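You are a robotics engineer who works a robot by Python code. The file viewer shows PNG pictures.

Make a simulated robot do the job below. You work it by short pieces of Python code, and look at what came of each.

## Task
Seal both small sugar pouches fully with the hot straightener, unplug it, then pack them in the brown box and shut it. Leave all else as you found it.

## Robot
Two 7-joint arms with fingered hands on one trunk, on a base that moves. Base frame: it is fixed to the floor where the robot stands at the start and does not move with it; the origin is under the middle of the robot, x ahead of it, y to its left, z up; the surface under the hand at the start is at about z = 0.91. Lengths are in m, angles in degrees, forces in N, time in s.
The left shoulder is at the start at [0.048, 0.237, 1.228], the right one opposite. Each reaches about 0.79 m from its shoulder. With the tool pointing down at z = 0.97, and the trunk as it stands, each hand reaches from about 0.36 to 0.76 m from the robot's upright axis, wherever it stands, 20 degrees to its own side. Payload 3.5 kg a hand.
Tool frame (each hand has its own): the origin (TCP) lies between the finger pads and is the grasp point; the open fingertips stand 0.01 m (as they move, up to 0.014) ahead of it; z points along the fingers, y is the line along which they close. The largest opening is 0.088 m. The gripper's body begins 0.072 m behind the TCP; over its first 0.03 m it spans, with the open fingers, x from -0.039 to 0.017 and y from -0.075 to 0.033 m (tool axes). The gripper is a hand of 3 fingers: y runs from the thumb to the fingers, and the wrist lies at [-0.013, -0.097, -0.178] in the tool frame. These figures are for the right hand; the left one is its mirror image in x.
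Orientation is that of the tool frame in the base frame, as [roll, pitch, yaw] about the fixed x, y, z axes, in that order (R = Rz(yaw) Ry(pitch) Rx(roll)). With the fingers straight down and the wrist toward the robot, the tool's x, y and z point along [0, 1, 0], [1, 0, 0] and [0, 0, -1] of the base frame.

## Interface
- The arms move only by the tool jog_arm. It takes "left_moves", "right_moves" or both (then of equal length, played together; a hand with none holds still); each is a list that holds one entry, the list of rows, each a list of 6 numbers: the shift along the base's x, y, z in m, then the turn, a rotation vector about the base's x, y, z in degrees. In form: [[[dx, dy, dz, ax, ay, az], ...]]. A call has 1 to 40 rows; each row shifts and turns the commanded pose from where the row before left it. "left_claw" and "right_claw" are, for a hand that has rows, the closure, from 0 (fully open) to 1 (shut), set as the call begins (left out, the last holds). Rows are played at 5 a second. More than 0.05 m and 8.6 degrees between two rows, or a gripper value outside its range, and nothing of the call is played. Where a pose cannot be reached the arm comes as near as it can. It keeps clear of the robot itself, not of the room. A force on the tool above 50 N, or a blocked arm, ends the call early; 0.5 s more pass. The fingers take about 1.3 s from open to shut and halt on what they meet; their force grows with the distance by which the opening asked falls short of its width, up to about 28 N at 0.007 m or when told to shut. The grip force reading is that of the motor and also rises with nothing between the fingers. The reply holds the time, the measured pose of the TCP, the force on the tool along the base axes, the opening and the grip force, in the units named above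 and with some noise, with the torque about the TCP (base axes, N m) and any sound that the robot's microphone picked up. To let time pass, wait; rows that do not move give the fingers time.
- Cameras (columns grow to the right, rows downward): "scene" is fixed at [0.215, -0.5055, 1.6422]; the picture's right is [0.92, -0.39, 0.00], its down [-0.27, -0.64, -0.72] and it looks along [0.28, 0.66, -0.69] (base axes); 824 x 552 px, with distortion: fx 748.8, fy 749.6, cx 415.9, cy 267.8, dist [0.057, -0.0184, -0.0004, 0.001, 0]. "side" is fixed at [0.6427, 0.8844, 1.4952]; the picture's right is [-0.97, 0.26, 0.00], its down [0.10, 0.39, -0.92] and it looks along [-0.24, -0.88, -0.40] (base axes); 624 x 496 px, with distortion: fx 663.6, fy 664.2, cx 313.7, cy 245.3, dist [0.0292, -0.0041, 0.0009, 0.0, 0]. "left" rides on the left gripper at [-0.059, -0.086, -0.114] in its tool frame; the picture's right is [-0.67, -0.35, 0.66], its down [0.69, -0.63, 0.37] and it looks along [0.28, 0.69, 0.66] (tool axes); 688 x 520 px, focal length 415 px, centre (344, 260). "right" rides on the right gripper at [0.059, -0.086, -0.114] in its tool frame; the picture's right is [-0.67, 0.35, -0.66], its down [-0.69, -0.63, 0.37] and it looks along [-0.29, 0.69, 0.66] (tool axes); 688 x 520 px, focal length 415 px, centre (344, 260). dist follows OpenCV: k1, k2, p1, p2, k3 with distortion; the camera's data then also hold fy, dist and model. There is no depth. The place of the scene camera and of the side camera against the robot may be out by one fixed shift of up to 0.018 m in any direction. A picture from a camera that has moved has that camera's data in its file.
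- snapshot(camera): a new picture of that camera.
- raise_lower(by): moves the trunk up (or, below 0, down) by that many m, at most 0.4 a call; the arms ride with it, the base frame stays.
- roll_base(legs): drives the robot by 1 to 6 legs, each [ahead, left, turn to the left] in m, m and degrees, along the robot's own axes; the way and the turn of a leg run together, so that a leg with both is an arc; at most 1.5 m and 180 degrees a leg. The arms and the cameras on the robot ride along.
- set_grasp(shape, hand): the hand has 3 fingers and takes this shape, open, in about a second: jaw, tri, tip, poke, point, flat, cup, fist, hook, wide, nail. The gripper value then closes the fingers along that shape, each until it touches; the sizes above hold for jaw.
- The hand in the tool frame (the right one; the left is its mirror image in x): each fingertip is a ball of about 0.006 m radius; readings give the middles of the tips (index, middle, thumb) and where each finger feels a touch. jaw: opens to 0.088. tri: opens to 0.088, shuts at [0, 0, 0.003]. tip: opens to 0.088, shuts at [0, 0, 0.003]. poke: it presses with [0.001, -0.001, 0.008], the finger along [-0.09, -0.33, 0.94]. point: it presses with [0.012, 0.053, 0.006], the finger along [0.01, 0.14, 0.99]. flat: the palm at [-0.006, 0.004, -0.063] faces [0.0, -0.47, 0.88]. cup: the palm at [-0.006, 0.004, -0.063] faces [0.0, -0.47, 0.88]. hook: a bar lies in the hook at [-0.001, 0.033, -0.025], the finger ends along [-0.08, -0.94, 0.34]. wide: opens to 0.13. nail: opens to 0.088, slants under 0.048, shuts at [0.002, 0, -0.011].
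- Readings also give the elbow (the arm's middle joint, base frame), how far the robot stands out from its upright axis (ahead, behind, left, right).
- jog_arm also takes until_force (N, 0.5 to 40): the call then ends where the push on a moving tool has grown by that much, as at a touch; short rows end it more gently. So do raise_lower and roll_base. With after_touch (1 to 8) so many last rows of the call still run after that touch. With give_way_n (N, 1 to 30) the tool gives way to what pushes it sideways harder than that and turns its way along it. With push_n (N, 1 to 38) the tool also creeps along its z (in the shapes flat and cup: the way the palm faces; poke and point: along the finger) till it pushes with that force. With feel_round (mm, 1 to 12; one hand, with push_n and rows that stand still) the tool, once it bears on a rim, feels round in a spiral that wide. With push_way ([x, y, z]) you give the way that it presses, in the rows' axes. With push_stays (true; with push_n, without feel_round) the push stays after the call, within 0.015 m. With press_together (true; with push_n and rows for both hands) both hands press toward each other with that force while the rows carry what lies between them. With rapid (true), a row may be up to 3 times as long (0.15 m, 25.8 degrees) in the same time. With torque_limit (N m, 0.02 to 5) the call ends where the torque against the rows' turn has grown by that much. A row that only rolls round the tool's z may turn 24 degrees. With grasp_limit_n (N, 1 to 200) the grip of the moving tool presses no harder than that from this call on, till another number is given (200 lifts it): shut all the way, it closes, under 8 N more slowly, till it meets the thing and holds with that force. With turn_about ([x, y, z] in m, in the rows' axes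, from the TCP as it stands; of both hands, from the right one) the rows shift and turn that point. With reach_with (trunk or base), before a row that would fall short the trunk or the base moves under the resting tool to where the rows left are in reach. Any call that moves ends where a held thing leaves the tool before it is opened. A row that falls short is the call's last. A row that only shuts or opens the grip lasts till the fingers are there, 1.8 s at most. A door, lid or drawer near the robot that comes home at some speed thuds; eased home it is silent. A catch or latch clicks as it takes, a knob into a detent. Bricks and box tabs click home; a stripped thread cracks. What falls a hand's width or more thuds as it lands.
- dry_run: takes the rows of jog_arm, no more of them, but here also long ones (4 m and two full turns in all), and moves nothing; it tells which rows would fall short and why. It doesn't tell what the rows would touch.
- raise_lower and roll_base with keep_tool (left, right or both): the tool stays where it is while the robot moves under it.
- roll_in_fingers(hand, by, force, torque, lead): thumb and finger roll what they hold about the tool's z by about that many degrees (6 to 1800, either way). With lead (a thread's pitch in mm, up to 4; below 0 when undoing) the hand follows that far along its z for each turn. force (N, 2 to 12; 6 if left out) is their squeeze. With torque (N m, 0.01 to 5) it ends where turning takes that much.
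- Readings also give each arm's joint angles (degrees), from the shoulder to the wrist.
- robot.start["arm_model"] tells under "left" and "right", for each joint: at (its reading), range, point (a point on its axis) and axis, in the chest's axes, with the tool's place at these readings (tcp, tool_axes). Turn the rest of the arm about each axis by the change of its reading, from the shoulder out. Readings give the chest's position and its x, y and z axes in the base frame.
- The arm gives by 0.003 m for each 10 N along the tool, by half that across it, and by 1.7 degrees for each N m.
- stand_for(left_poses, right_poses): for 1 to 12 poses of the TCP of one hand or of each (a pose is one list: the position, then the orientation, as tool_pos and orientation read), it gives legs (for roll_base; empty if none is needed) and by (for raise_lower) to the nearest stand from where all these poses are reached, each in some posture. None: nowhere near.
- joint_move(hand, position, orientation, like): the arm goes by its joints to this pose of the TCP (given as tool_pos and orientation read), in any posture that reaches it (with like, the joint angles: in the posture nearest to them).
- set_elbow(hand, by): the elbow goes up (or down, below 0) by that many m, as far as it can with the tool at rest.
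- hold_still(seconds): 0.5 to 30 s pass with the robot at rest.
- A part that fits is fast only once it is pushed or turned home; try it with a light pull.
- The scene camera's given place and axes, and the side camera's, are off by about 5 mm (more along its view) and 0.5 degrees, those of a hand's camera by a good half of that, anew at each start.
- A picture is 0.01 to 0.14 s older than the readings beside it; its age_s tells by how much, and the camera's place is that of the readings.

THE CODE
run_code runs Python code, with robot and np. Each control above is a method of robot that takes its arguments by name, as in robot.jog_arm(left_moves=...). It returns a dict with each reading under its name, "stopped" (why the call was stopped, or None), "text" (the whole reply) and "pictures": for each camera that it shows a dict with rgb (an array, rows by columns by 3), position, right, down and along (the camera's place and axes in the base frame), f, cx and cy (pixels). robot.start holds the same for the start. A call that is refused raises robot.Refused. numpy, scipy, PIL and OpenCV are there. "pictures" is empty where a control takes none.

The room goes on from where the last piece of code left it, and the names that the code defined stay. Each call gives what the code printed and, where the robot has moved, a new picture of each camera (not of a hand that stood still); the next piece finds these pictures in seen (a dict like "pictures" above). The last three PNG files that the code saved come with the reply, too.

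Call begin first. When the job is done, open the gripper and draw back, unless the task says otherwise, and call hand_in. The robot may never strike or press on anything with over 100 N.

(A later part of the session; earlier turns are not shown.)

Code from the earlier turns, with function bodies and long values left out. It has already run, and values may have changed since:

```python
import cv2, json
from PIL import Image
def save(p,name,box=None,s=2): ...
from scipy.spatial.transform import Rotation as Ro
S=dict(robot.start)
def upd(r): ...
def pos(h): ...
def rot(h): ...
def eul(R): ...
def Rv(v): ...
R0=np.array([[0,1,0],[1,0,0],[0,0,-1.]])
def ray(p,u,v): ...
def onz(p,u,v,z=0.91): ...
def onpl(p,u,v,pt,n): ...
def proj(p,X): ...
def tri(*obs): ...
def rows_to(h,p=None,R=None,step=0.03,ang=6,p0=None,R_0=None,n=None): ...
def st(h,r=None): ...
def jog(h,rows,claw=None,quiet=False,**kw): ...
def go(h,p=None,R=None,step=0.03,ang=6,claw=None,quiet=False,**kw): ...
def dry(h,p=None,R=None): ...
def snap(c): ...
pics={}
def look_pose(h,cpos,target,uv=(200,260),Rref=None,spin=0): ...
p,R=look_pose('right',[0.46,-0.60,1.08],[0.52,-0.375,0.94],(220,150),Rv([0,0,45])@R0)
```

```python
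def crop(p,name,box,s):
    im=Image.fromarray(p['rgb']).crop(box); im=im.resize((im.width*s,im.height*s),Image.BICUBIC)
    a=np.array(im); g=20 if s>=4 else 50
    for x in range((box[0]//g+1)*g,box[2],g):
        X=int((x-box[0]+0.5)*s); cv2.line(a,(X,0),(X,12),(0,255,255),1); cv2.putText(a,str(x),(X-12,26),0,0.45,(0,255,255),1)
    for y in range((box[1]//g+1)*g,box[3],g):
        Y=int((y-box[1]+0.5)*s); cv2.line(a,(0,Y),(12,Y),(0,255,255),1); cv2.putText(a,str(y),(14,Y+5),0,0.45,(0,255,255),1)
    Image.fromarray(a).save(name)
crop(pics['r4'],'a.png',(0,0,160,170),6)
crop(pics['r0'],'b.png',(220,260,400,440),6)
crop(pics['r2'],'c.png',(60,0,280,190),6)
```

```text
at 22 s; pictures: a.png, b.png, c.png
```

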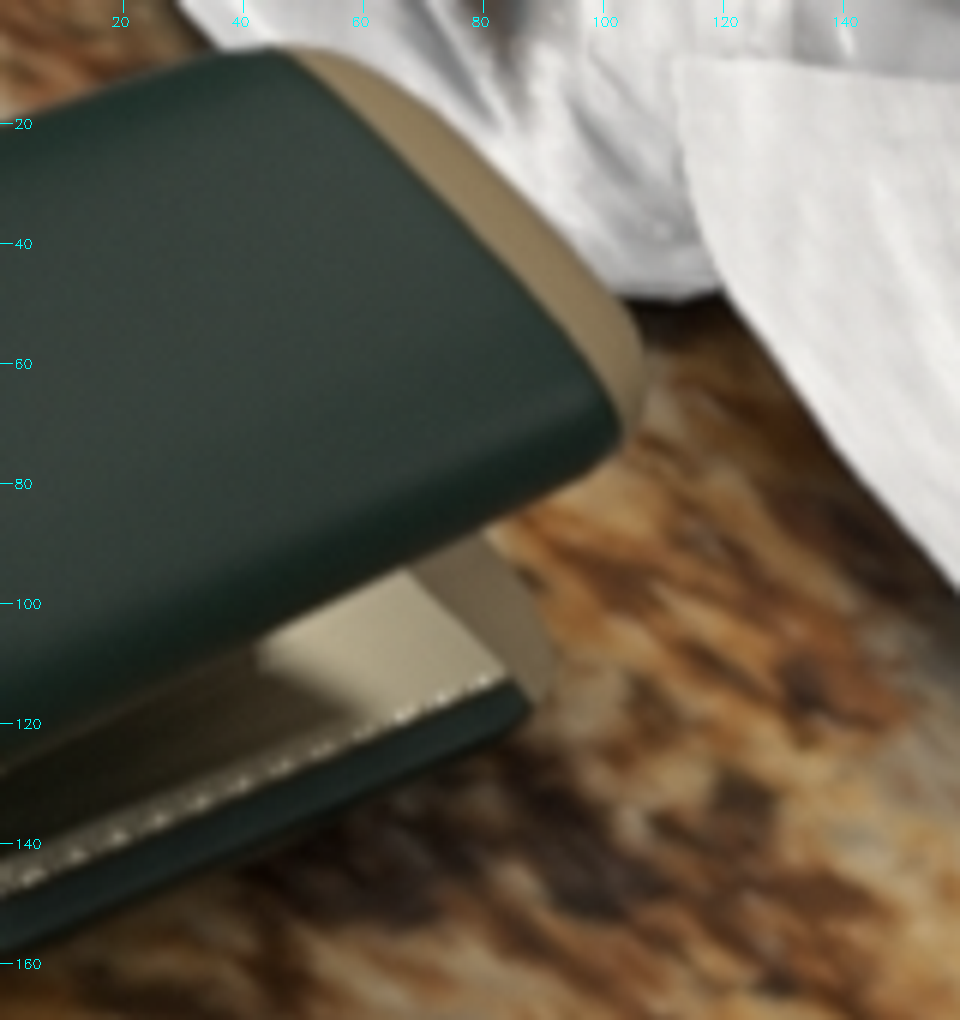

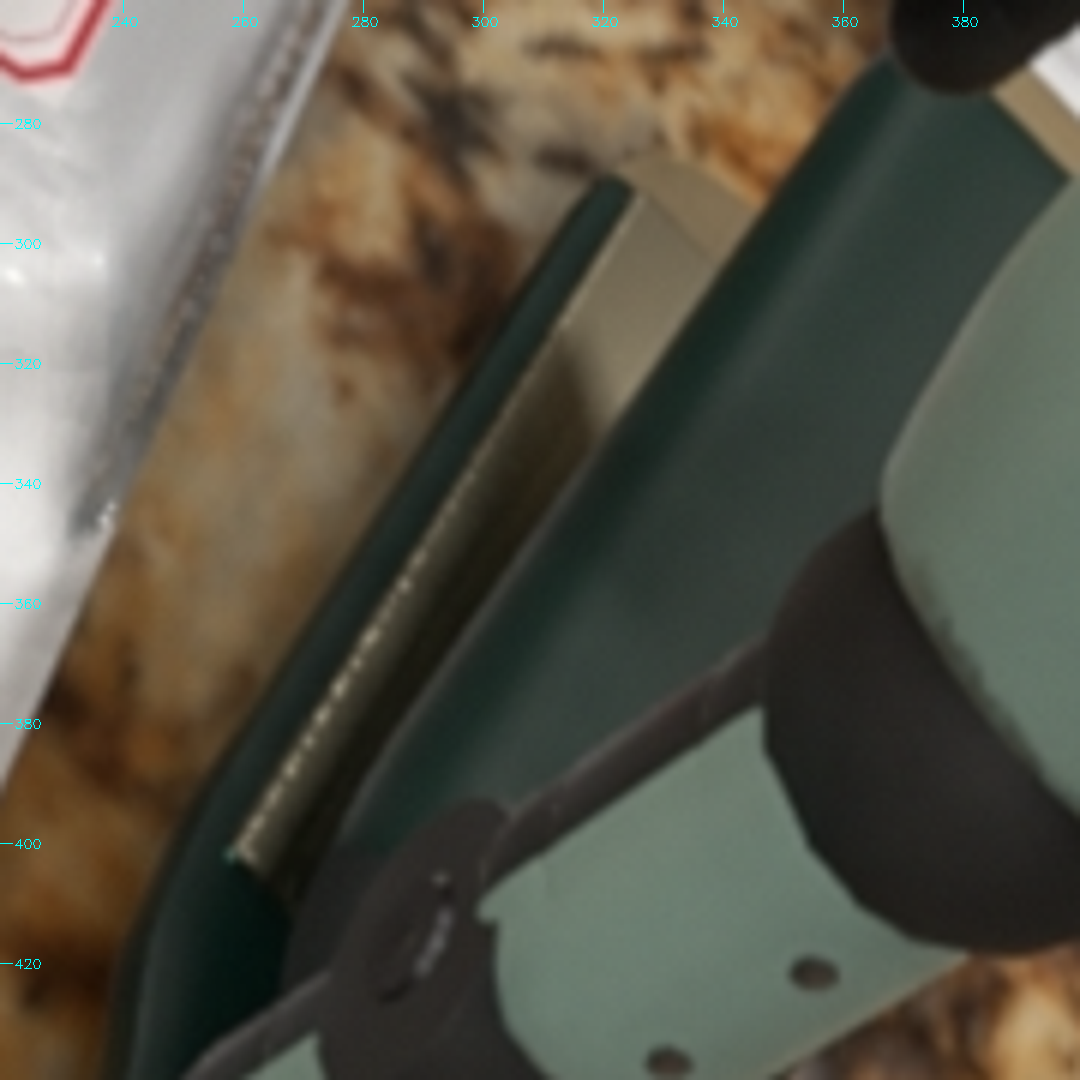

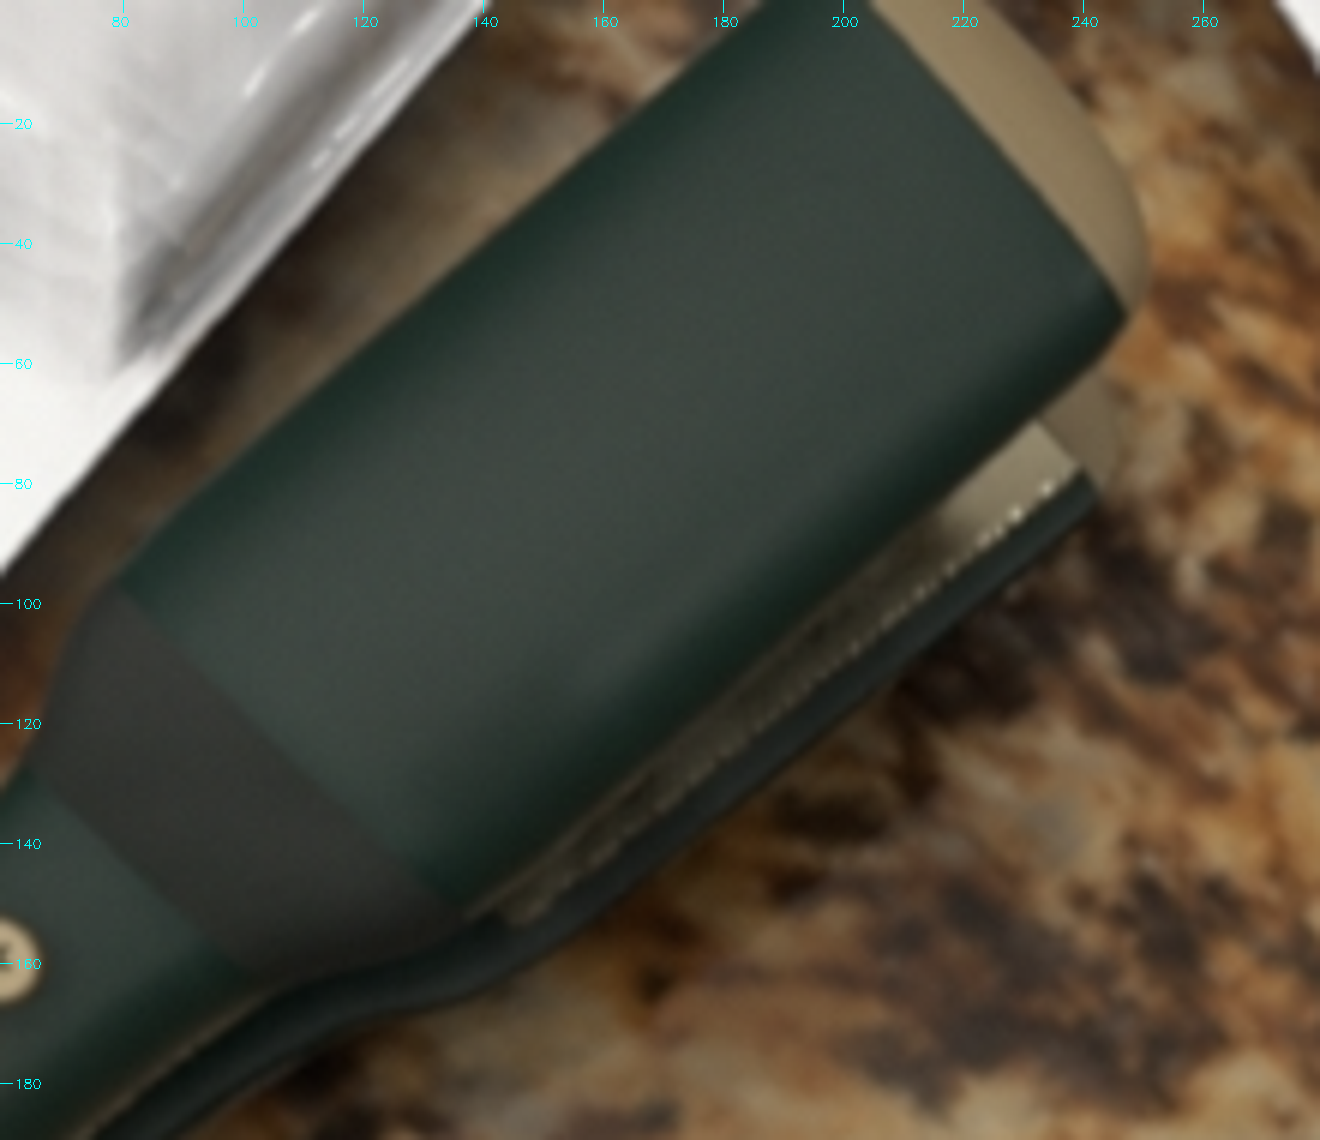

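```python
A=tri((pics['r7'],293,209),(pics['r4'],84,112),(pics['r2'],239,77.5));print('tip -y',A)
B=tri((pics['r7'],135.5,160),(pics['r5'],313.3,309.5),(pics['r2'],145.5,153.5));print('root -y',B)
C=tri((pics['r7'],283.5,169),(pics['r0'],325.5,292));print('tip +y',C)
print('root +y',onz(pics['r0'],258,402,0.928), 'tip +y', onz(pics['r0'],325.5,292,0.928),onz(pics['r7'],283.5,169,0.928))
print('hinge',tri((pics['r5'],150,246),(pics['r6'],187,179)))
print('plus',tri((pics['r1'],131,421),(pics['r2'],58.5,159.5),(pics['r0'],279,501),(pics['r7'],50.5,33.5),(pics['r5'],286.5,241),(pics['r6'],335.5,183)))
sc=pics['scene1']; sd=pics['side1']
print('box front right top',tri((sc,431,493),(sd,311,248.5),(pics['r5'],255,62)))
print('box back right top',tri((sc,592,435),(pics['r5'],377,143),(pics['r0'],189,99)))
print('box front left top',tri((sc,349,306),(sd,348.5,315.5)))
print('box back left top',tri((sc,484,268),(sd,232,329)))
print('box front right bottom',tri((sc,429,543),(pics['r5'],210,136)))
print('flap R tip',tri((sc,674,423),(pics['r5'],484,91),(pics['r0'],450,53),(pics['r1'],208,137)))
print('flap L tip',tri((sc,464,142),(seen['left'],0,0)) if 0 else '')
print('plug',tri((pics['r5'],160,180),(pics['r6'],176,135)), onpl(pics['r5'],160,180,[0.35,0,0],[1,0,0]))
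print('plug relief',tri((pics['r5'],133,169.5),(pics['r6'],153,123)))
```

```text
tip -y (array([ 0.5693, -0.4071,  0.9349]), [0.0001, 0.0005, 0.0004])
root -y (array([ 0.4571, -0.4009,  0.9319]), [0.001, 0.001, 0.0007])
tip +y (array([ 0.5752, -0.3546,  0.9305]), [0.0009, 0.0009])
root +y [ 0.4607 -0.3511  0.928 ] tip +y [ 0.5761 -0.3553  0.928 ] [ 0.5789 -0.3499  0.928 ]
hinge (array([ 0.3136, -0.3756,  0.9239]), [0.0006, 0.0006])
plus (array([ 0.4048, -0.3729,  0.9716]), [0.0006, 0.0021, 0.0013, 0.0016, 0.0015, 0.0026])
box front right top (array([ 0.3644, -0.1808,  1.0101]), [0.0047, 0.0037, 0.0034])
box back right top (array([ 0.5344, -0.1883,  1.0134]), [0.0035, 0.0029, 0.0009])
box front left top (array([0.3742, 0.0709, 1.0083]), [0.0032, 0.0032])
box back left top (array([0.5457, 0.0643, 1.009 ]), [0.0032, 0.0032])
box front right bottom (array([ 0.3643, -0.1857,  0.917 ]), [0.0018, 0.0018])
flap R tip (array([ 0.535 , -0.2634,  1.1398]), [0.0065, 0.0048, 0.0018, 0.0014])
flap L tip 
plug (array([ 0.347 , -0.1438,  0.7986]), [0.0031, 0.0031]) [ 0.35   -0.1445  0.799 ]
plug relief (array([ 0.3149, -0.1557,  0.8079]), [0.0002, 0.0002])
at 22 s; pictures: none, as the robot has not moved
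```

```python
from scipy.optimize import least_squares
def feats(p):
    g=cv2.cvtColor(p['rgb'],cv2.COLOR_RGB2GRAY)
    return cv2.SIFT_create(3000,contrastThreshold=0.02).detectAndCompute(g,None)
def topview(p,x0,x1,y0,y1,z=0.91,res=0.001):
    xs=np.arange(x1,x0,-res); ys=np.arange(y1,y0,-res)
    X,Y=np.meshgrid(xs,ys,indexing='ij')
    Pw=np.stack([X.ravel(),Y.ravel(),np.full(X.size,z)],1)
    uv=proj(p,Pw); dep=(Pw-p['position'])@p['along']; uv[dep<0.02]=-10
    m=uv.reshape(X.shape+(2,)).astype(np.float32)
    return cv2.remap(p['rgb'],m[...,0],m[...,1],cv2.INTER_CUBIC),m
def matches(keys,box=(0.33,0.75,-1.0,-0.1)):
    F={}
    for k in keys:
        im,m=topview(pics[k],*box)
        kp,d=cv2.SIFT_create(4000,contrastThreshold=0.02).detectAndCompute(cv2.cvtColor(im,cv2.COLOR_RGB2GRAY),None)
        xy=np.array([q.pt for q in kp])
        W=np.stack([box[1]-xy[:,1]*0.001,box[3]-xy[:,0]*0.001,np.full(len(xy),0.91)],1)
        F[k]=(xy,d,proj(pics[k],W))
    out=[]
    for i,a in enumerate(keys):
        for b in keys[i+1:]:
            ms=cv2.BFMatcher().knnMatch(F[a][1],F[b][1],k=2)
            g=[(m.queryIdx,m.trainIdx) for m,n in ms if m.distance<0.7*n.distance and np.linalg.norm(F[a][0][m.queryIdx]-F[b][0][m.trainIdx])<10]
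            if len(g)>8:
                g=np.array(g); out.append((a,b,F[a][2][g[:,0]],F[b][2][g[:,1]]))
                print(a,b,len(g),np.median(F[a][0][g[:,0]]-F[b][0][g[:,1]],0))
    return out
keys=['r0','r1','r2','r3','r4','r5','r6','r7']
MM=matches(keys)
def corr(p,x):
    M=np.stack([p['right'],p['down'],p['along']],1); M2=M@Ro.from_rotvec(x[3:6]).as_matrix()
    q=dict(p); q['position']=p['position']+M@x[:3]; q['right'],q['down'],q['along']=M2.T
    return q
def onzv(p,uv,z):
    d=np.outer((uv[:,0]-p['cx'])/p['f'],p['right'])+np.outer((uv[:,1]-p['cy'])/p['f'],p['down'])+p['along']
    return p['position']+d*((z-p['position'][2])/d[:,2])[:,None]
def res(x):
    o=[]
    for a,b,ua,ub in MM:
        o.append(((onzv(corr(pics[a],x),ua,x[6])-onzv(corr(pics[b],x),ub,x[6]))[:,:2]).ravel()*1000/np.sqrt(len(ua))*3)
    o.append(x[:3]/0.003); o.append(x[3:6]/0.006)
    return np.concatenate(o)
x0=np.r_[np.zeros(6),0.91]
s=least_squares(res,x0,loss='soft_l1',f_scale=0.5,x_scale=0.001); print(s.x,np.sum(res(x0)**2),np.sum(res(s.x)**2))
XR=s.x
```

```text
r0 r1 149 [-0.0487 -0.0824]
r0 r2 131 [-0.9017 -1.9432]
r0 r3 20 [-4.4793 -1.3784]
r0 r4 173 [-1.3856 -0.2576]
r0 r5 54 [2.1071 1.0581]
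r0 r6 60 [ 1.8049 -3.4166]
r0 r7 64 [2.7164 1.0125]
r1 r2 265 [-0.8648 -1.5172]
r1 r3 112 [-3.462  -1.0022]
r1 r4 235 [-0.9731 -0.0457]
r1 r5 57 [2.6754 0.8864]
r1 r6 81 [ 1.9176 -3.0183]
r1 r7 168 [3.1428 1.077 ]
r2 r3 215 [-3.546  -0.4147]
r2 r4 719 [-0.6382  1.3157]
r2 r5 198 [3.1919 2.7936]
r2 r6 214 [ 2.7541 -1.4954]
r2 r7 270 [3.9897 3.0292]
r3 r4 249 [2.2151 0.9253]
r4 r5 97 [3.4204 1.4715]
r4 r6 123 [ 3.3106 -3.084 ]
r4 r7 244 [4.176  1.2599]
r5 r6 286 [-0.7996 -3.1989]
r5 r7 87 [0.4958 0.2414]
r6 r7 93 [0.9052 3.985 ]
[-0.0002  0.0013 -0.0051  0.004   0.0006  0.0004  0.9109] 2591.5895796746127 793.2898658455497
at 22 s; pictures: none, as the robot has not moved
```

```python
def C_(p,h='right'): return corr(p,XR) if h=='right' else p
def tv(p,name,box,z,res=0.0003,polys=[]):
    im,m=topview(p,*box,z=z,res=res); im=im.copy()
    for x in np.arange(np.ceil(box[0]/0.02)*0.02,box[1],0.02):
        Y=int((box[1]-x)/res); cv2.line(im,(0,Y),(10,Y),(0,255,255),1); cv2.putText(im,'%.2f'%x,(12,Y+4),0,0.4,(0,255,255),1)
    for y in np.arange(np.ceil(box[2]/0.02)*0.02,box[3],0.02):
        X=int((box[3]-y)/res); cv2.line(im,(X,0),(X,10),(0,255,255),1); cv2.putText(im,'%.2f'%y,(X-18,22),0,0.4,(0,255,255),1)
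    for P_ in polys:
        pts=np.array([[(box[3]-q[1])/res,(box[1]-q[0])/res] for q in P_]).round().astype(np.int32)
        cv2.polylines(im,[pts],True,(255,0,255),1)
    Image.fromarray(im).save(name)
tv(C_(pics['r3']),'a.png',(0.30,0.47,-0.95,-0.71),0.928,0.00025)
tv(C_(pics['r0']),'b.png',(0.36,0.62,-0.43,-0.16),0.928,0.00025)
c=lambda k:C_(pics[k])
print('tip -y',tri((c('r7'),293,209),(c('r4'),84,112),(c('r2'),239,77.5)))
print('root -y',tri((c('r7'),135.5,160),(c('r5'),313.3,309.5),(c('r2'),145.5,153.5)))
print('tip +y',tri((c('r7'),283.5,169),(c('r0'),325.5,292)))
print('p1',tri((c('r1'),90,376),(c('r2'),42,116),(c('r0'),203,429)),tri((c('r1'),175,250),(c('r0'),284,245)),tri((c('r1'),87,191),(c('r0'),178,163)),tri((c('r0'),27,346),(c('r5'),254,163),(c('r6'),286,113)))
print('label',tri((c('r0'),213,248),(c('r1'),106,253),(c('r5'),343,211.5)))
```

```text
tip -y (array([ 0.5712, -0.4031,  0.9322]), [0.0002, 0.0005, 0.0004])
root -y (array([ 0.4564, -0.3991,  0.9309]), [0.0005, 0.0008, 0.0005])
tip +y (array([ 0.5739, -0.354 ,  0.9314]), [0.0009, 0.0009])
p1 (array([ 0.4218, -0.3258,  0.9333]), [0.0009, 0.0007, 0.0002]) (array([ 0.5774, -0.2982,  0.9325]), [0.0, 0.0]) (array([ 0.5594, -0.1955,  0.9352]), [0.0001, 0.0001]) (array([ 0.4035, -0.222 ,  0.933 ]), [0.0003, 0.0014, 0.0015])
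label (array([ 0.5141, -0.2555,  0.9485]), [0.0005, 0.0002, 0.0004])
at 22 s; pictures: a.png, b.png
```

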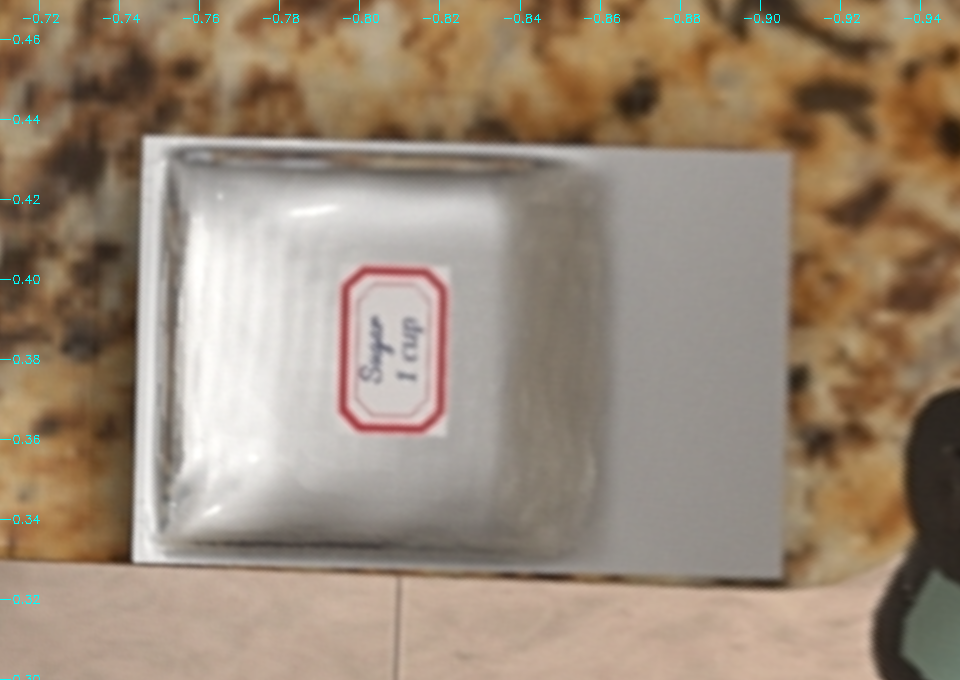

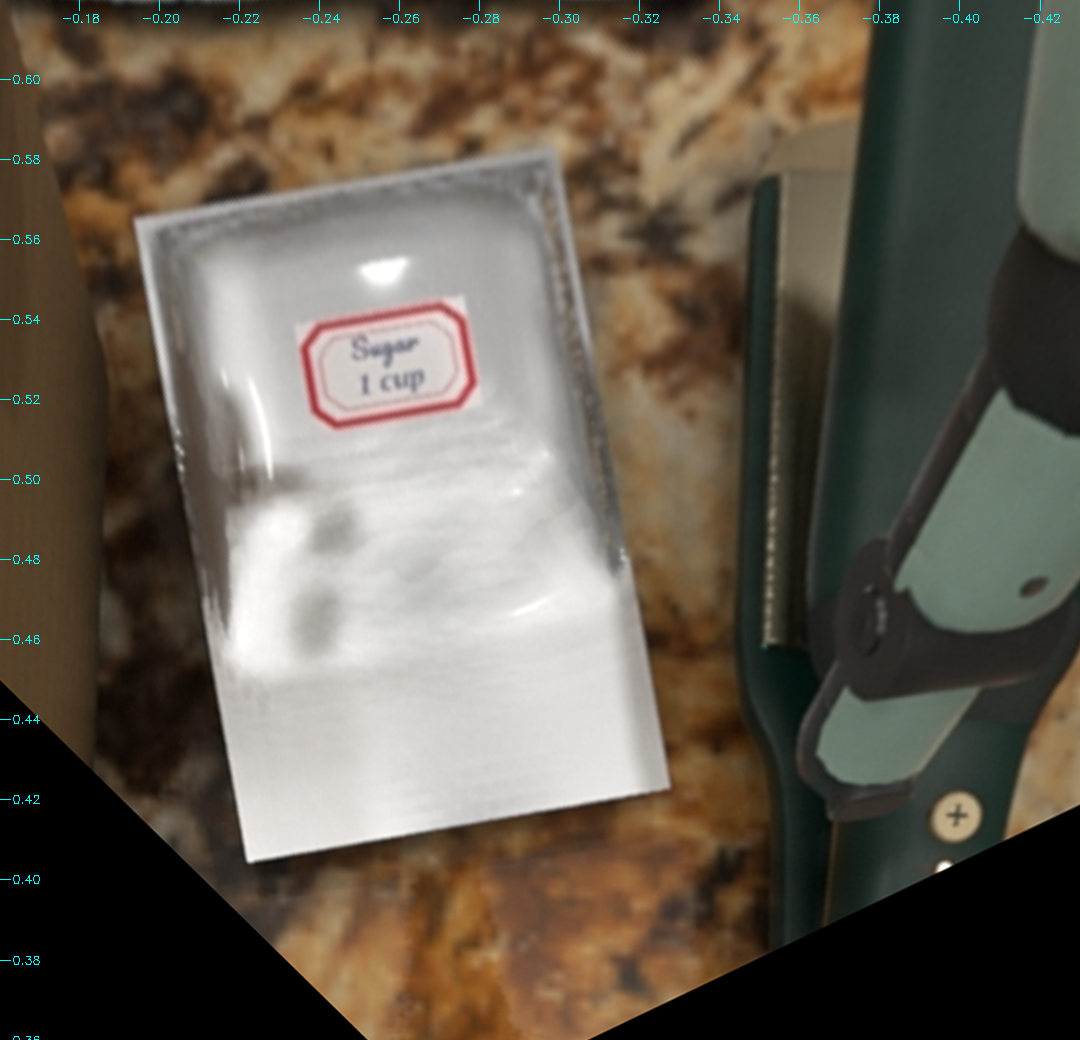

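```python
go('right',[0.44,-0.52,1.13],R0)
dry('left',[0.36,0.40,1.22],R0)
go('left',[0.36,0.40,1.22],R0)
print(S['stands out'],S['left_joint angles'],S['right_joint angles'],S['left_elbow'],S['right_elbow'])
```

```text
right pos [ 0.4358 -0.5221  1.1302] ori [-179.8, 0.3, 89.8] F [-0.1, -0.5, 0.0] T [0.01, 0.01, 0.01] gap 0.0879 grip 0.1 t 24.7 stop None
every row is in reach
left fingertips at the last pose, as now bent (base frame): [[0.408, 0.394, 1.219], [0.409, 0.408, 1.218], [0.309, 0.399, 1.219]]
left pos [0.3583 0.3992 1.2205] ori [179.9, -0.4, 90.1] F [0.4, -0.6, -0.9] T [-0.02, 0.01, 0.0] gap 0.0878 grip 0.1 t 26.8 stop None
[0.5, 0.23, 0.586, 0.609] [93.8, 123.7, -50.6, 118.7, 139.2, -95.7, 55.0] [8.1, 90.8, 30.9, 94.9, 119.6, -101.4, 38.7] [0.0239, 0.5106, 1.274] [0.0931, -0.5412, 1.165]
at 27 s; pictures: scene, right, left, side
```

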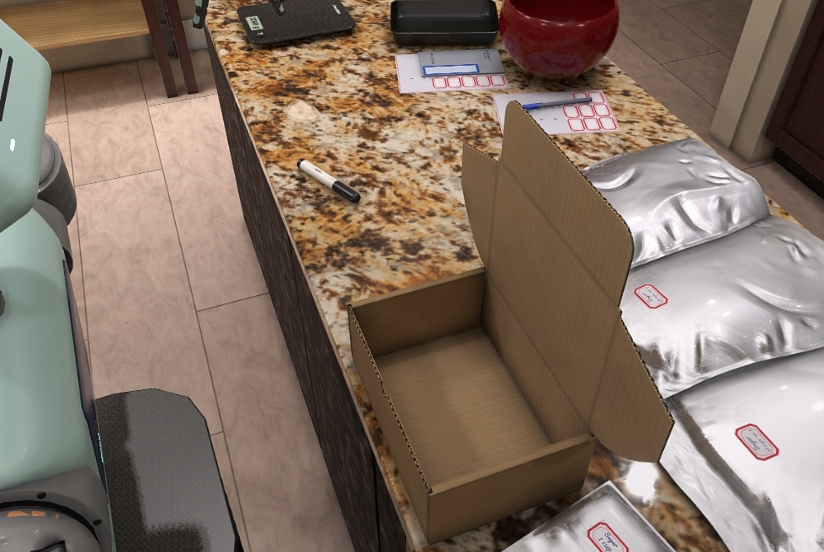

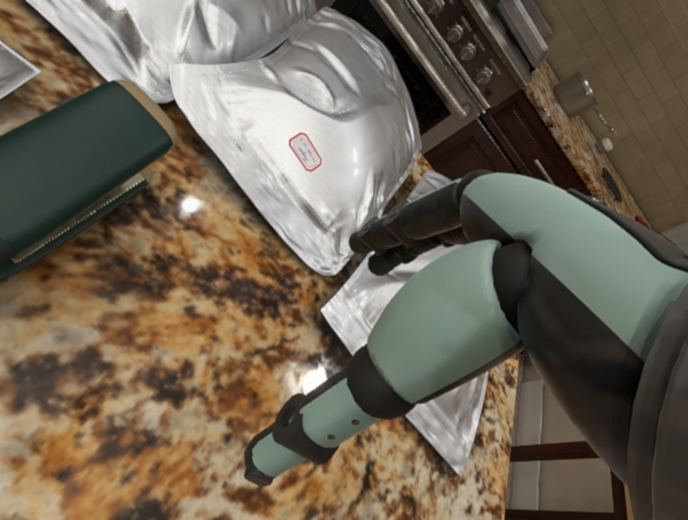

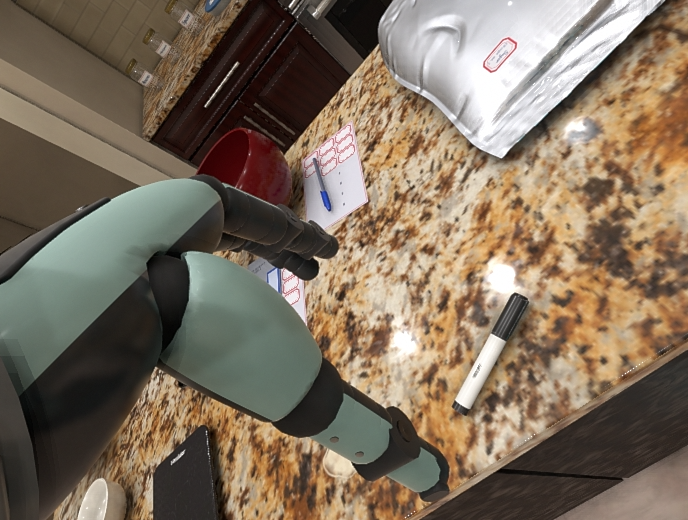

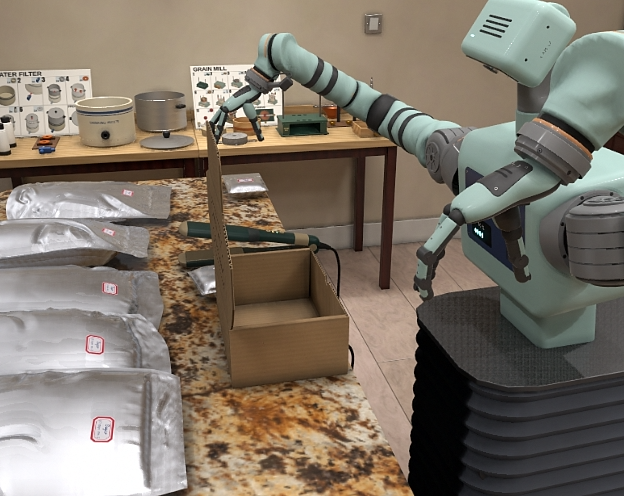

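```python
pics['r8']=seen['right']; pics['l2']=seen['left']
print('table leg',onz(seen['side'],385,288,0))
r=upd(robot.roll_base(legs=[[-0.02,-0.45,0]])); print(r['text'])
```

```text
table leg [-0.4467 -1.8228  0.    ]
clock: 30.1
left_tool_pos: [0.3385, -0.057, 1.2217]
left_orientation: [179.8, -0.4, 90.1]
left_wrist_force: [0.2, 0.1, 0.1]
left_torque: [0.02, 0.02, 0.02]
left_finger_gap: 0.0878
left_grip_force: 0.1
left_shape: jaw
left_fingertips: [[-0.0053, 0.0491, 0.0017], [0.0097, 0.05, 0.0024], [-0.0005, -0.0504, 0.0004]]
left_joint angles: [93.8, 123.7, -50.7, 118.6, 139.3, -95.7, 55.0]
left_elbow: [0.0032, 0.0571, 1.2734]
right_tool_pos: [0.4168, -0.9775, 1.1291]
right_orientation: [-179.8, 0.3, 89.8]
right_wrist_force: [1.2, 0.5, 0.5]
right_torque: [0.04, 0.01, 0.01]
right_finger_gap: 0.0879
right_grip_force: 0.0
right_shape: jaw
right_fingertips: [[0.0047, 0.0485, 0.0017], [-0.009, 0.0498, 0.0026], [0.0001, -0.0499, 0.0009]]
right_joint angles: [8.1, 90.7, 31.0, 94.9, 119.6, -101.4, 38.7]
right_elbow: [0.074, -0.9924, 1.1633]
trunk travel left (down, up): [-0.227, 0.228]
robot x, y, heading: [-0.0224, -0.4504, 0.1]
stands out: [0.5, 0.23, 0.585, 0.61]
chest position: [-0.0066, -0.4555, 1.1503]
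chest axes: [[0.9902, 0.0004, -0.1395], [-0.0002, 1.0, 0.0012], [0.1395, -0.0012, 0.9902]]
at 30 s; pictures: scene, right, left, side
```

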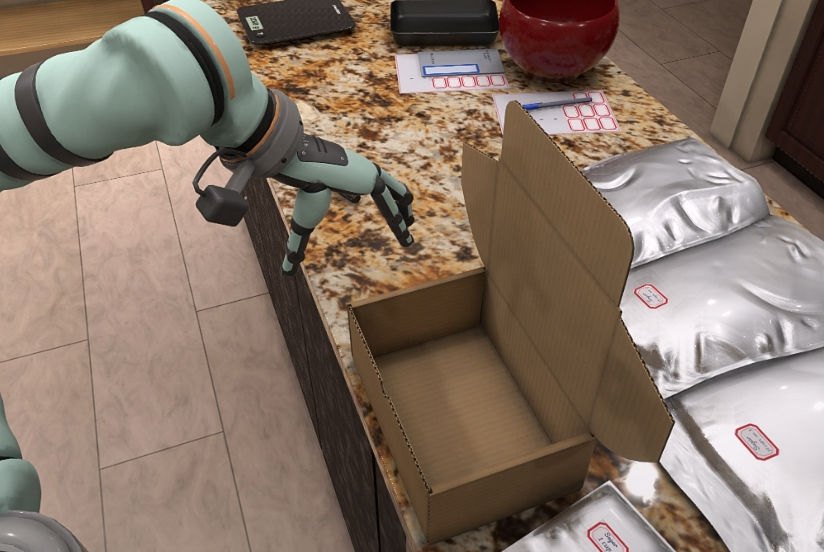

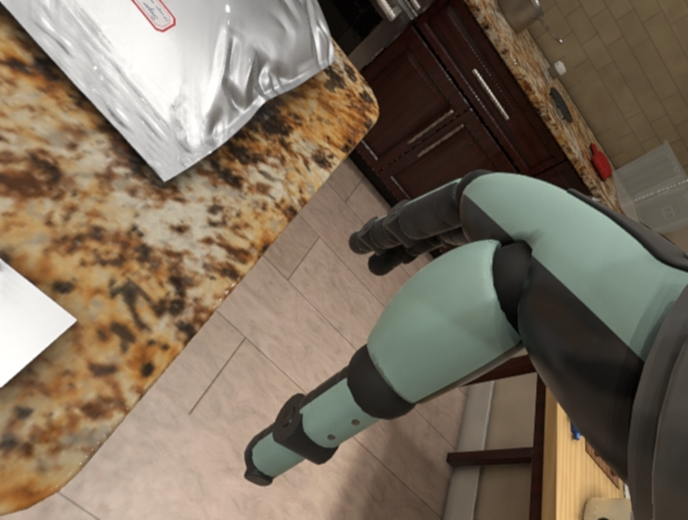

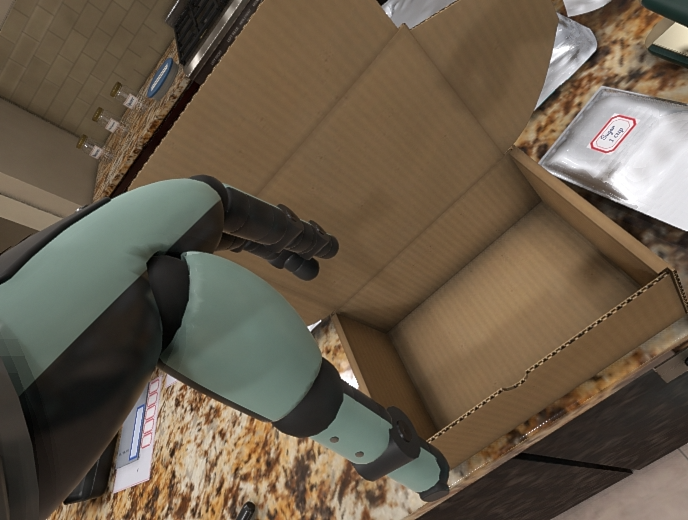

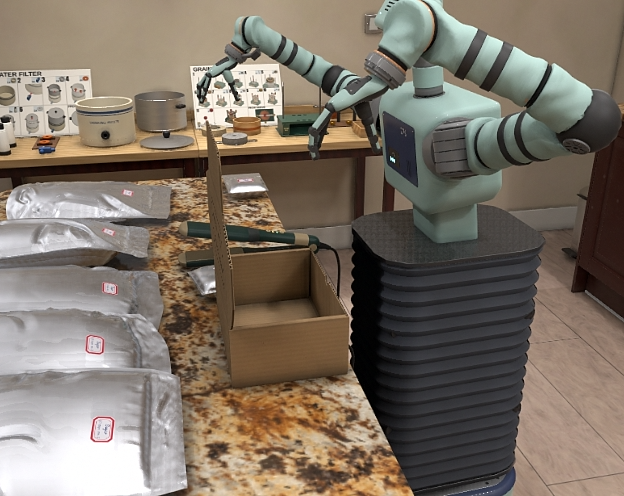

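```python
pics['l3']=seen['left']
r=upd(robot.set_grasp(shape='wide',hand='right')); print(S['right_fingertips'],S['right_finger_gap'])
def Ry_(yaw): return Rv([0,0,yaw-90])@R0
AM=robot.start['arm_model']
def fk(h,q,chest=None,full=False):
    m=AM[h]; T=np.eye(4); pts=[]
    for i in range(7):
        a=np.array(m['axis'][i]); pt=np.array(m['point'][i]); pts.append((T@np.r_[pt,1])[:3])
        Ri=Rv(a*(q[i]-m['at'][i])); Ti=np.eye(4); Ti[:3,:3]=Ri; Ti[:3,3]=pt-Ri@pt; T=T@Ti
    cp,cA=(np.array(S['chest position']),np.array(S['chest axes']).T) if chest is None else chest
    p=cp+cA@(T@np.r_[m['tcp'],1])[:3]; R=cA@T[:3,:3]@np.array(m['tool_axes']).T
    if full: return p,R,[cp+cA@x for x in pts]
    return p,R
print(fk('right',S['right_joint angles']),pos('right'))
def dpath(h,L,show=True):
    rows=[];p0=pos(h);Ra=rot(h)
    for p,R in L:
        rows+=rows_to(h,p,R,0.15,15,p0,Ra); p0=np.array(p,float);Ra=R
    r=robot.dry_run(**{h+'_moves':[rows]}); print(len(rows),r['text'].split('\n')[0][:400]); return r
g=[0.382,-0.80,0.925]
for yaw in [0,-20,180]:
    print(yaw); dpath('right',[([0.382,-0.80,1.03],Ry_(88)),(g,Ry_(88)),([0.48,-0.66,0.94],Ry_(yaw))])
for yaw in [0,-20,160,180]:
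    print(yaw); dpath('right',[([0.46,-0.6,1.03],Ry_(88)),([0.46,-0.58,0.93],Ry_(yaw))])
```

```text
[[0.0054, 0.0689, -0.0091], [-0.0086, 0.0693, -0.0086], [0.0007, -0.0704, -0.0126]] 0.1223
(array([ 0.4131, -0.9744,  1.1336]), array([[ 0.0024,  1.    , -0.0028],
       [ 1.    , -0.0024, -0.0084],
       [-0.0083, -0.0028, -0.9999]])) [ 0.4163 -0.9754  1.1307]
0
9 every row is in reach
-20
11 right hand would fall short: row 10, 11 (row 10: joint 3, 7 at its end (1 is at the shoulder); short by 0.004 m and 4.0 degrees; another posture of the arm reaches the last pose; with reach_with the robot looks for a place from which the rows are in reach)
180
10 every row is in reach
0
9 every row is in reach
-20
11 right hand would fall short: row 11 (row 11: joint 3, 7 at its end (1 is at the shoulder); short by 0.013 m and 14.0 degrees; another posture of the arm reaches the last pose; with reach_with the robot looks for a place from which the rows are in reach)
160
8 every row is in reach
180
10 every row is in reach
at 31 s; pictures: scene, right, side
```

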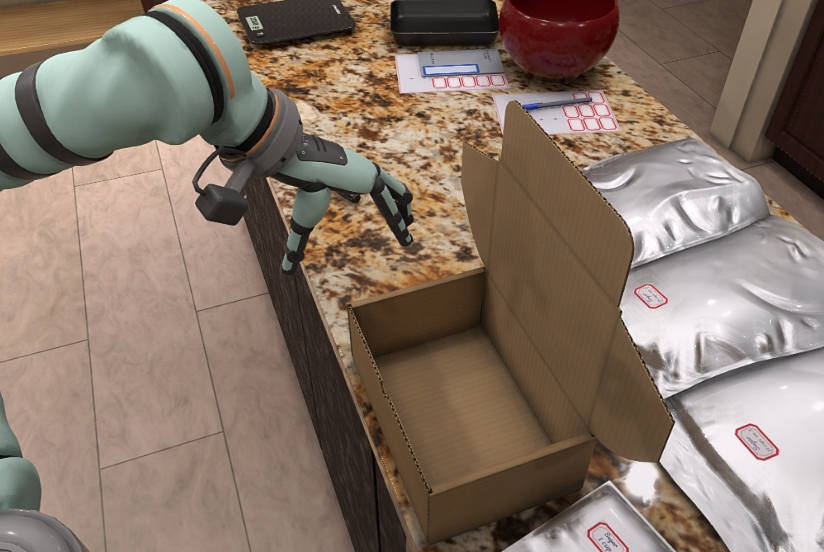

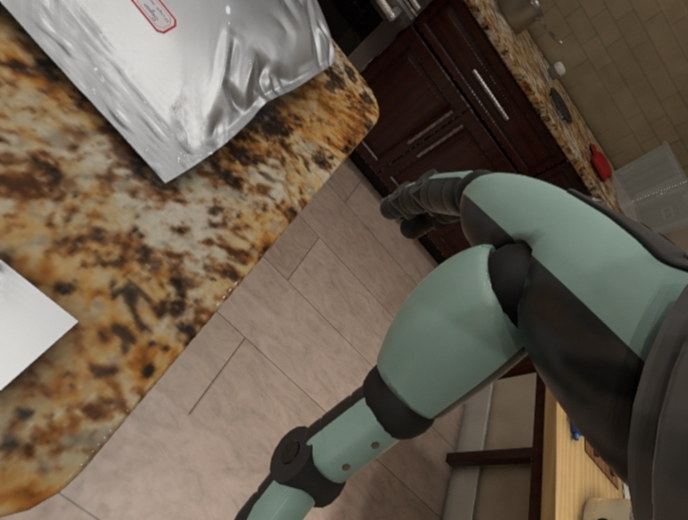

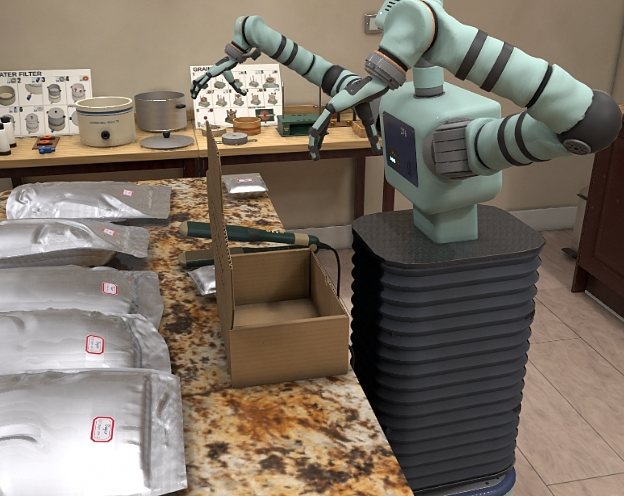

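```python
go('right',[0.382,-0.80,1.05],Ry_(88.5))
for cval in [0.1,0.2,0.3,0.0]:
    jog('right',[[0]*6]*2,claw=cval,quiet=True); print(cval,S['right_finger_gap'],S['right_fingertips'])
pics['r9']=snap('right')
tv(C_(pics['r9']),'a.png',(0.28,0.49,-0.95,-0.68),0.931,0.00025)
```

```text
right pos [ 0.3852 -0.7979  1.0483] ori [180.0, -0.1, 88.7] F [0.0, -0.3, 0.8] T [0.0, 0.0, 0.01] gap 0.1296 grip 0.2 t 33.5 stop None
0.1 0.1163 [[0.0052, 0.0641, -0.0071], [-0.0095, 0.064, -0.0048], [-0.0003, -0.0652, -0.0068]]
0.2 0.1042 [[0.0046, 0.0574, -0.0028], [-0.0092, 0.0581, -0.001], [0.0001, -0.0578, -0.0023]]
0.3 0.0878 [[0.0049, 0.0525, 0.001], [-0.0082, 0.0518, 0.0021], [0.0002, -0.051, 0.0016]]
0.0 0.1295 [[0.0048, 0.0703, -0.0121], [-0.0084, 0.071, -0.0107], [0.0001, -0.0712, -0.0135]]
at 39 s; pictures: scene, right, side, a.png
```

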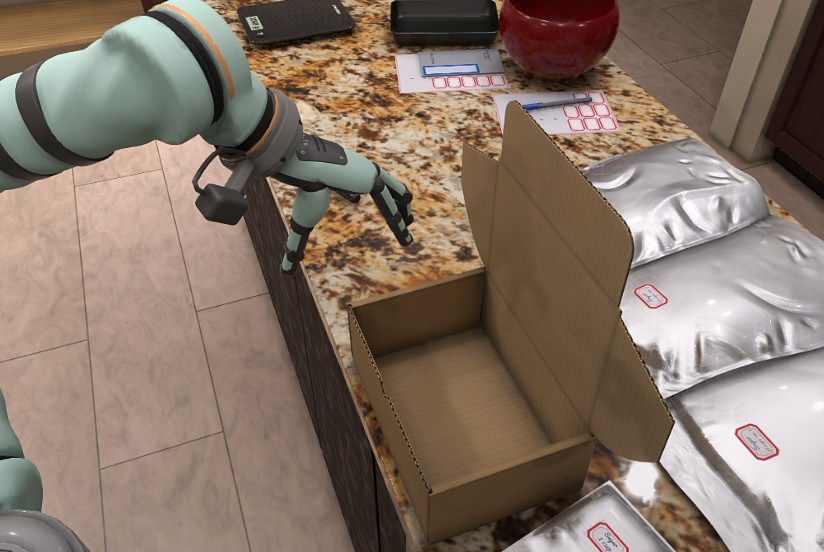

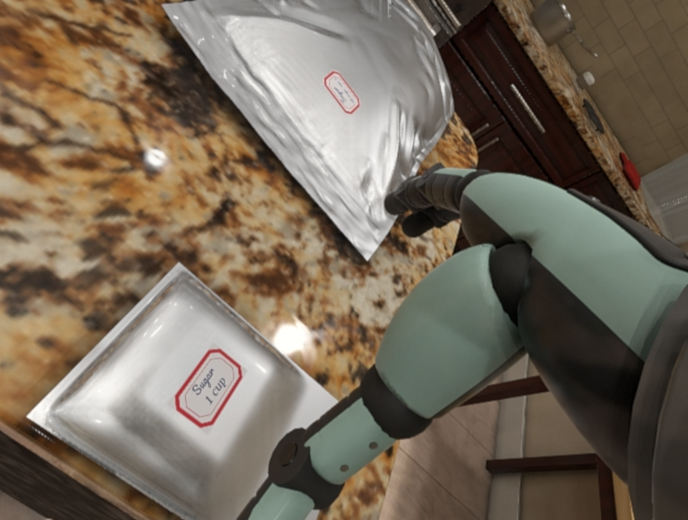

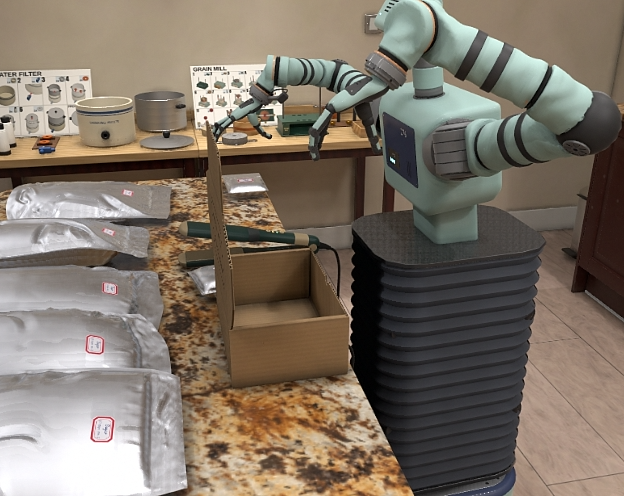

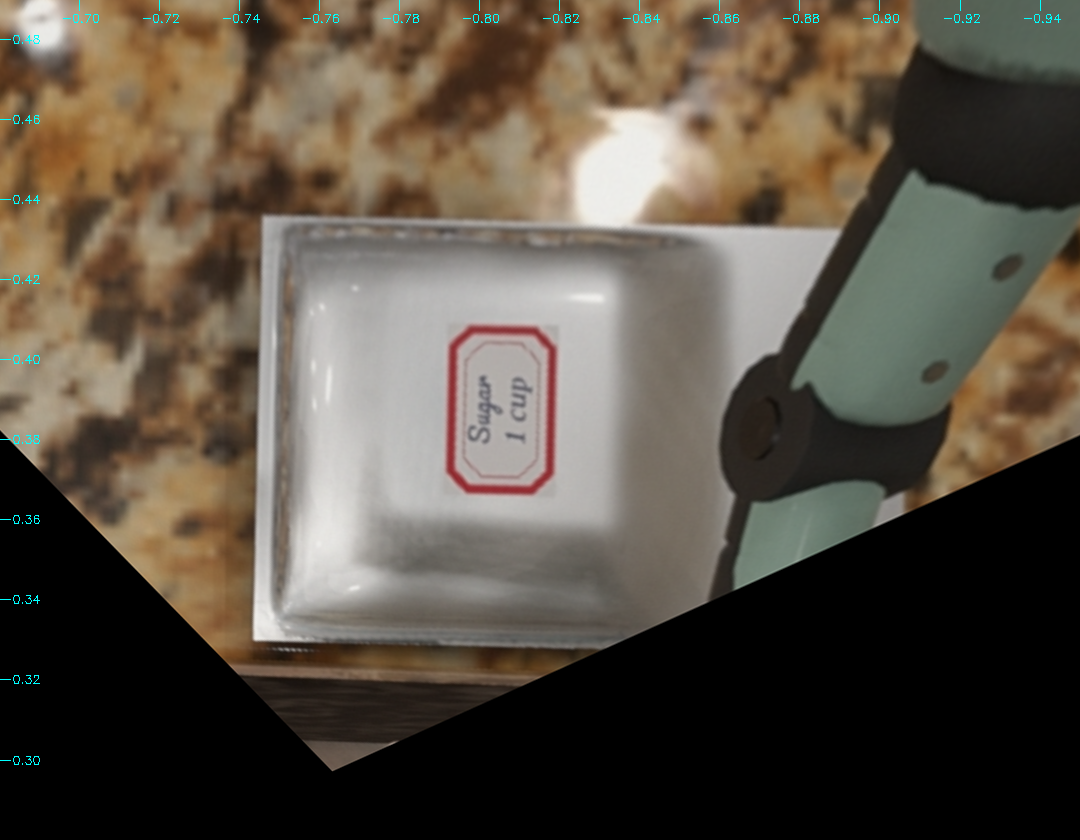

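```python
def fine(h,p,R=None,tol=0.0007,n=2,**kw):
    for i in range(n):
        e=np.array(p)-pos(h); ea=0 if R is None else np.linalg.norm(Ro.from_matrix(R@rot(h).T).as_rotvec(degrees=True))
        if np.linalg.norm(e)<tol and ea<0.35: break
        r=jog(h,rows_to(h,p,R)+[[0]*6],quiet=True,**kw)
        if r['stopped']: break
    st(h)
def touch(h): print({k:v for k,v in S.items() if 'touch' in k or 'sound' in k})
def last(r): print('\n'.join(l for l in r['text'].split('\n') if not any(l.startswith(w) for w in ['chest','trunk','stands','robot x']) and 'joint' not in l and 'elbow' not in l))
go('right',[0.382,-0.801,0.97],Ry_(88.6)); fine('right',[0.382,-0.801,0.97],Ry_(88.6))
r=go('right',[0.382,-0.801,0.923],Ry_(88.6),step=0.01,until_force=4)
pics['r10']=snap('right'); save(pics['r10'],'a.png')
```

```text
right pos [ 0.3792 -0.8006  0.9697] ori [-179.8, 0.3, 88.6] F [1.0, -0.1, 0.3] T [0.02, -0.03, -0.01] gap 0.1295 grip 0.1 t 40.0 stop None
right pos [ 0.3812 -0.8014  0.9696] ori [179.6, -0.1, 88.4] F [0.5, -0.5, 1.1] T [-0.01, -0.04, 0.0] gap 0.1295 grip 0.1 t 40.9 stop None
right pos [ 0.3813 -0.8005  0.9235] ori [-179.8, -0.1, 88.8] F [0.3, -0.2, -0.4] T [0.05, -0.01, -0.01] gap 0.1295 grip 0.0 t 43.1 stop None
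at 43 s; pictures: scene, right, side, a.png
```

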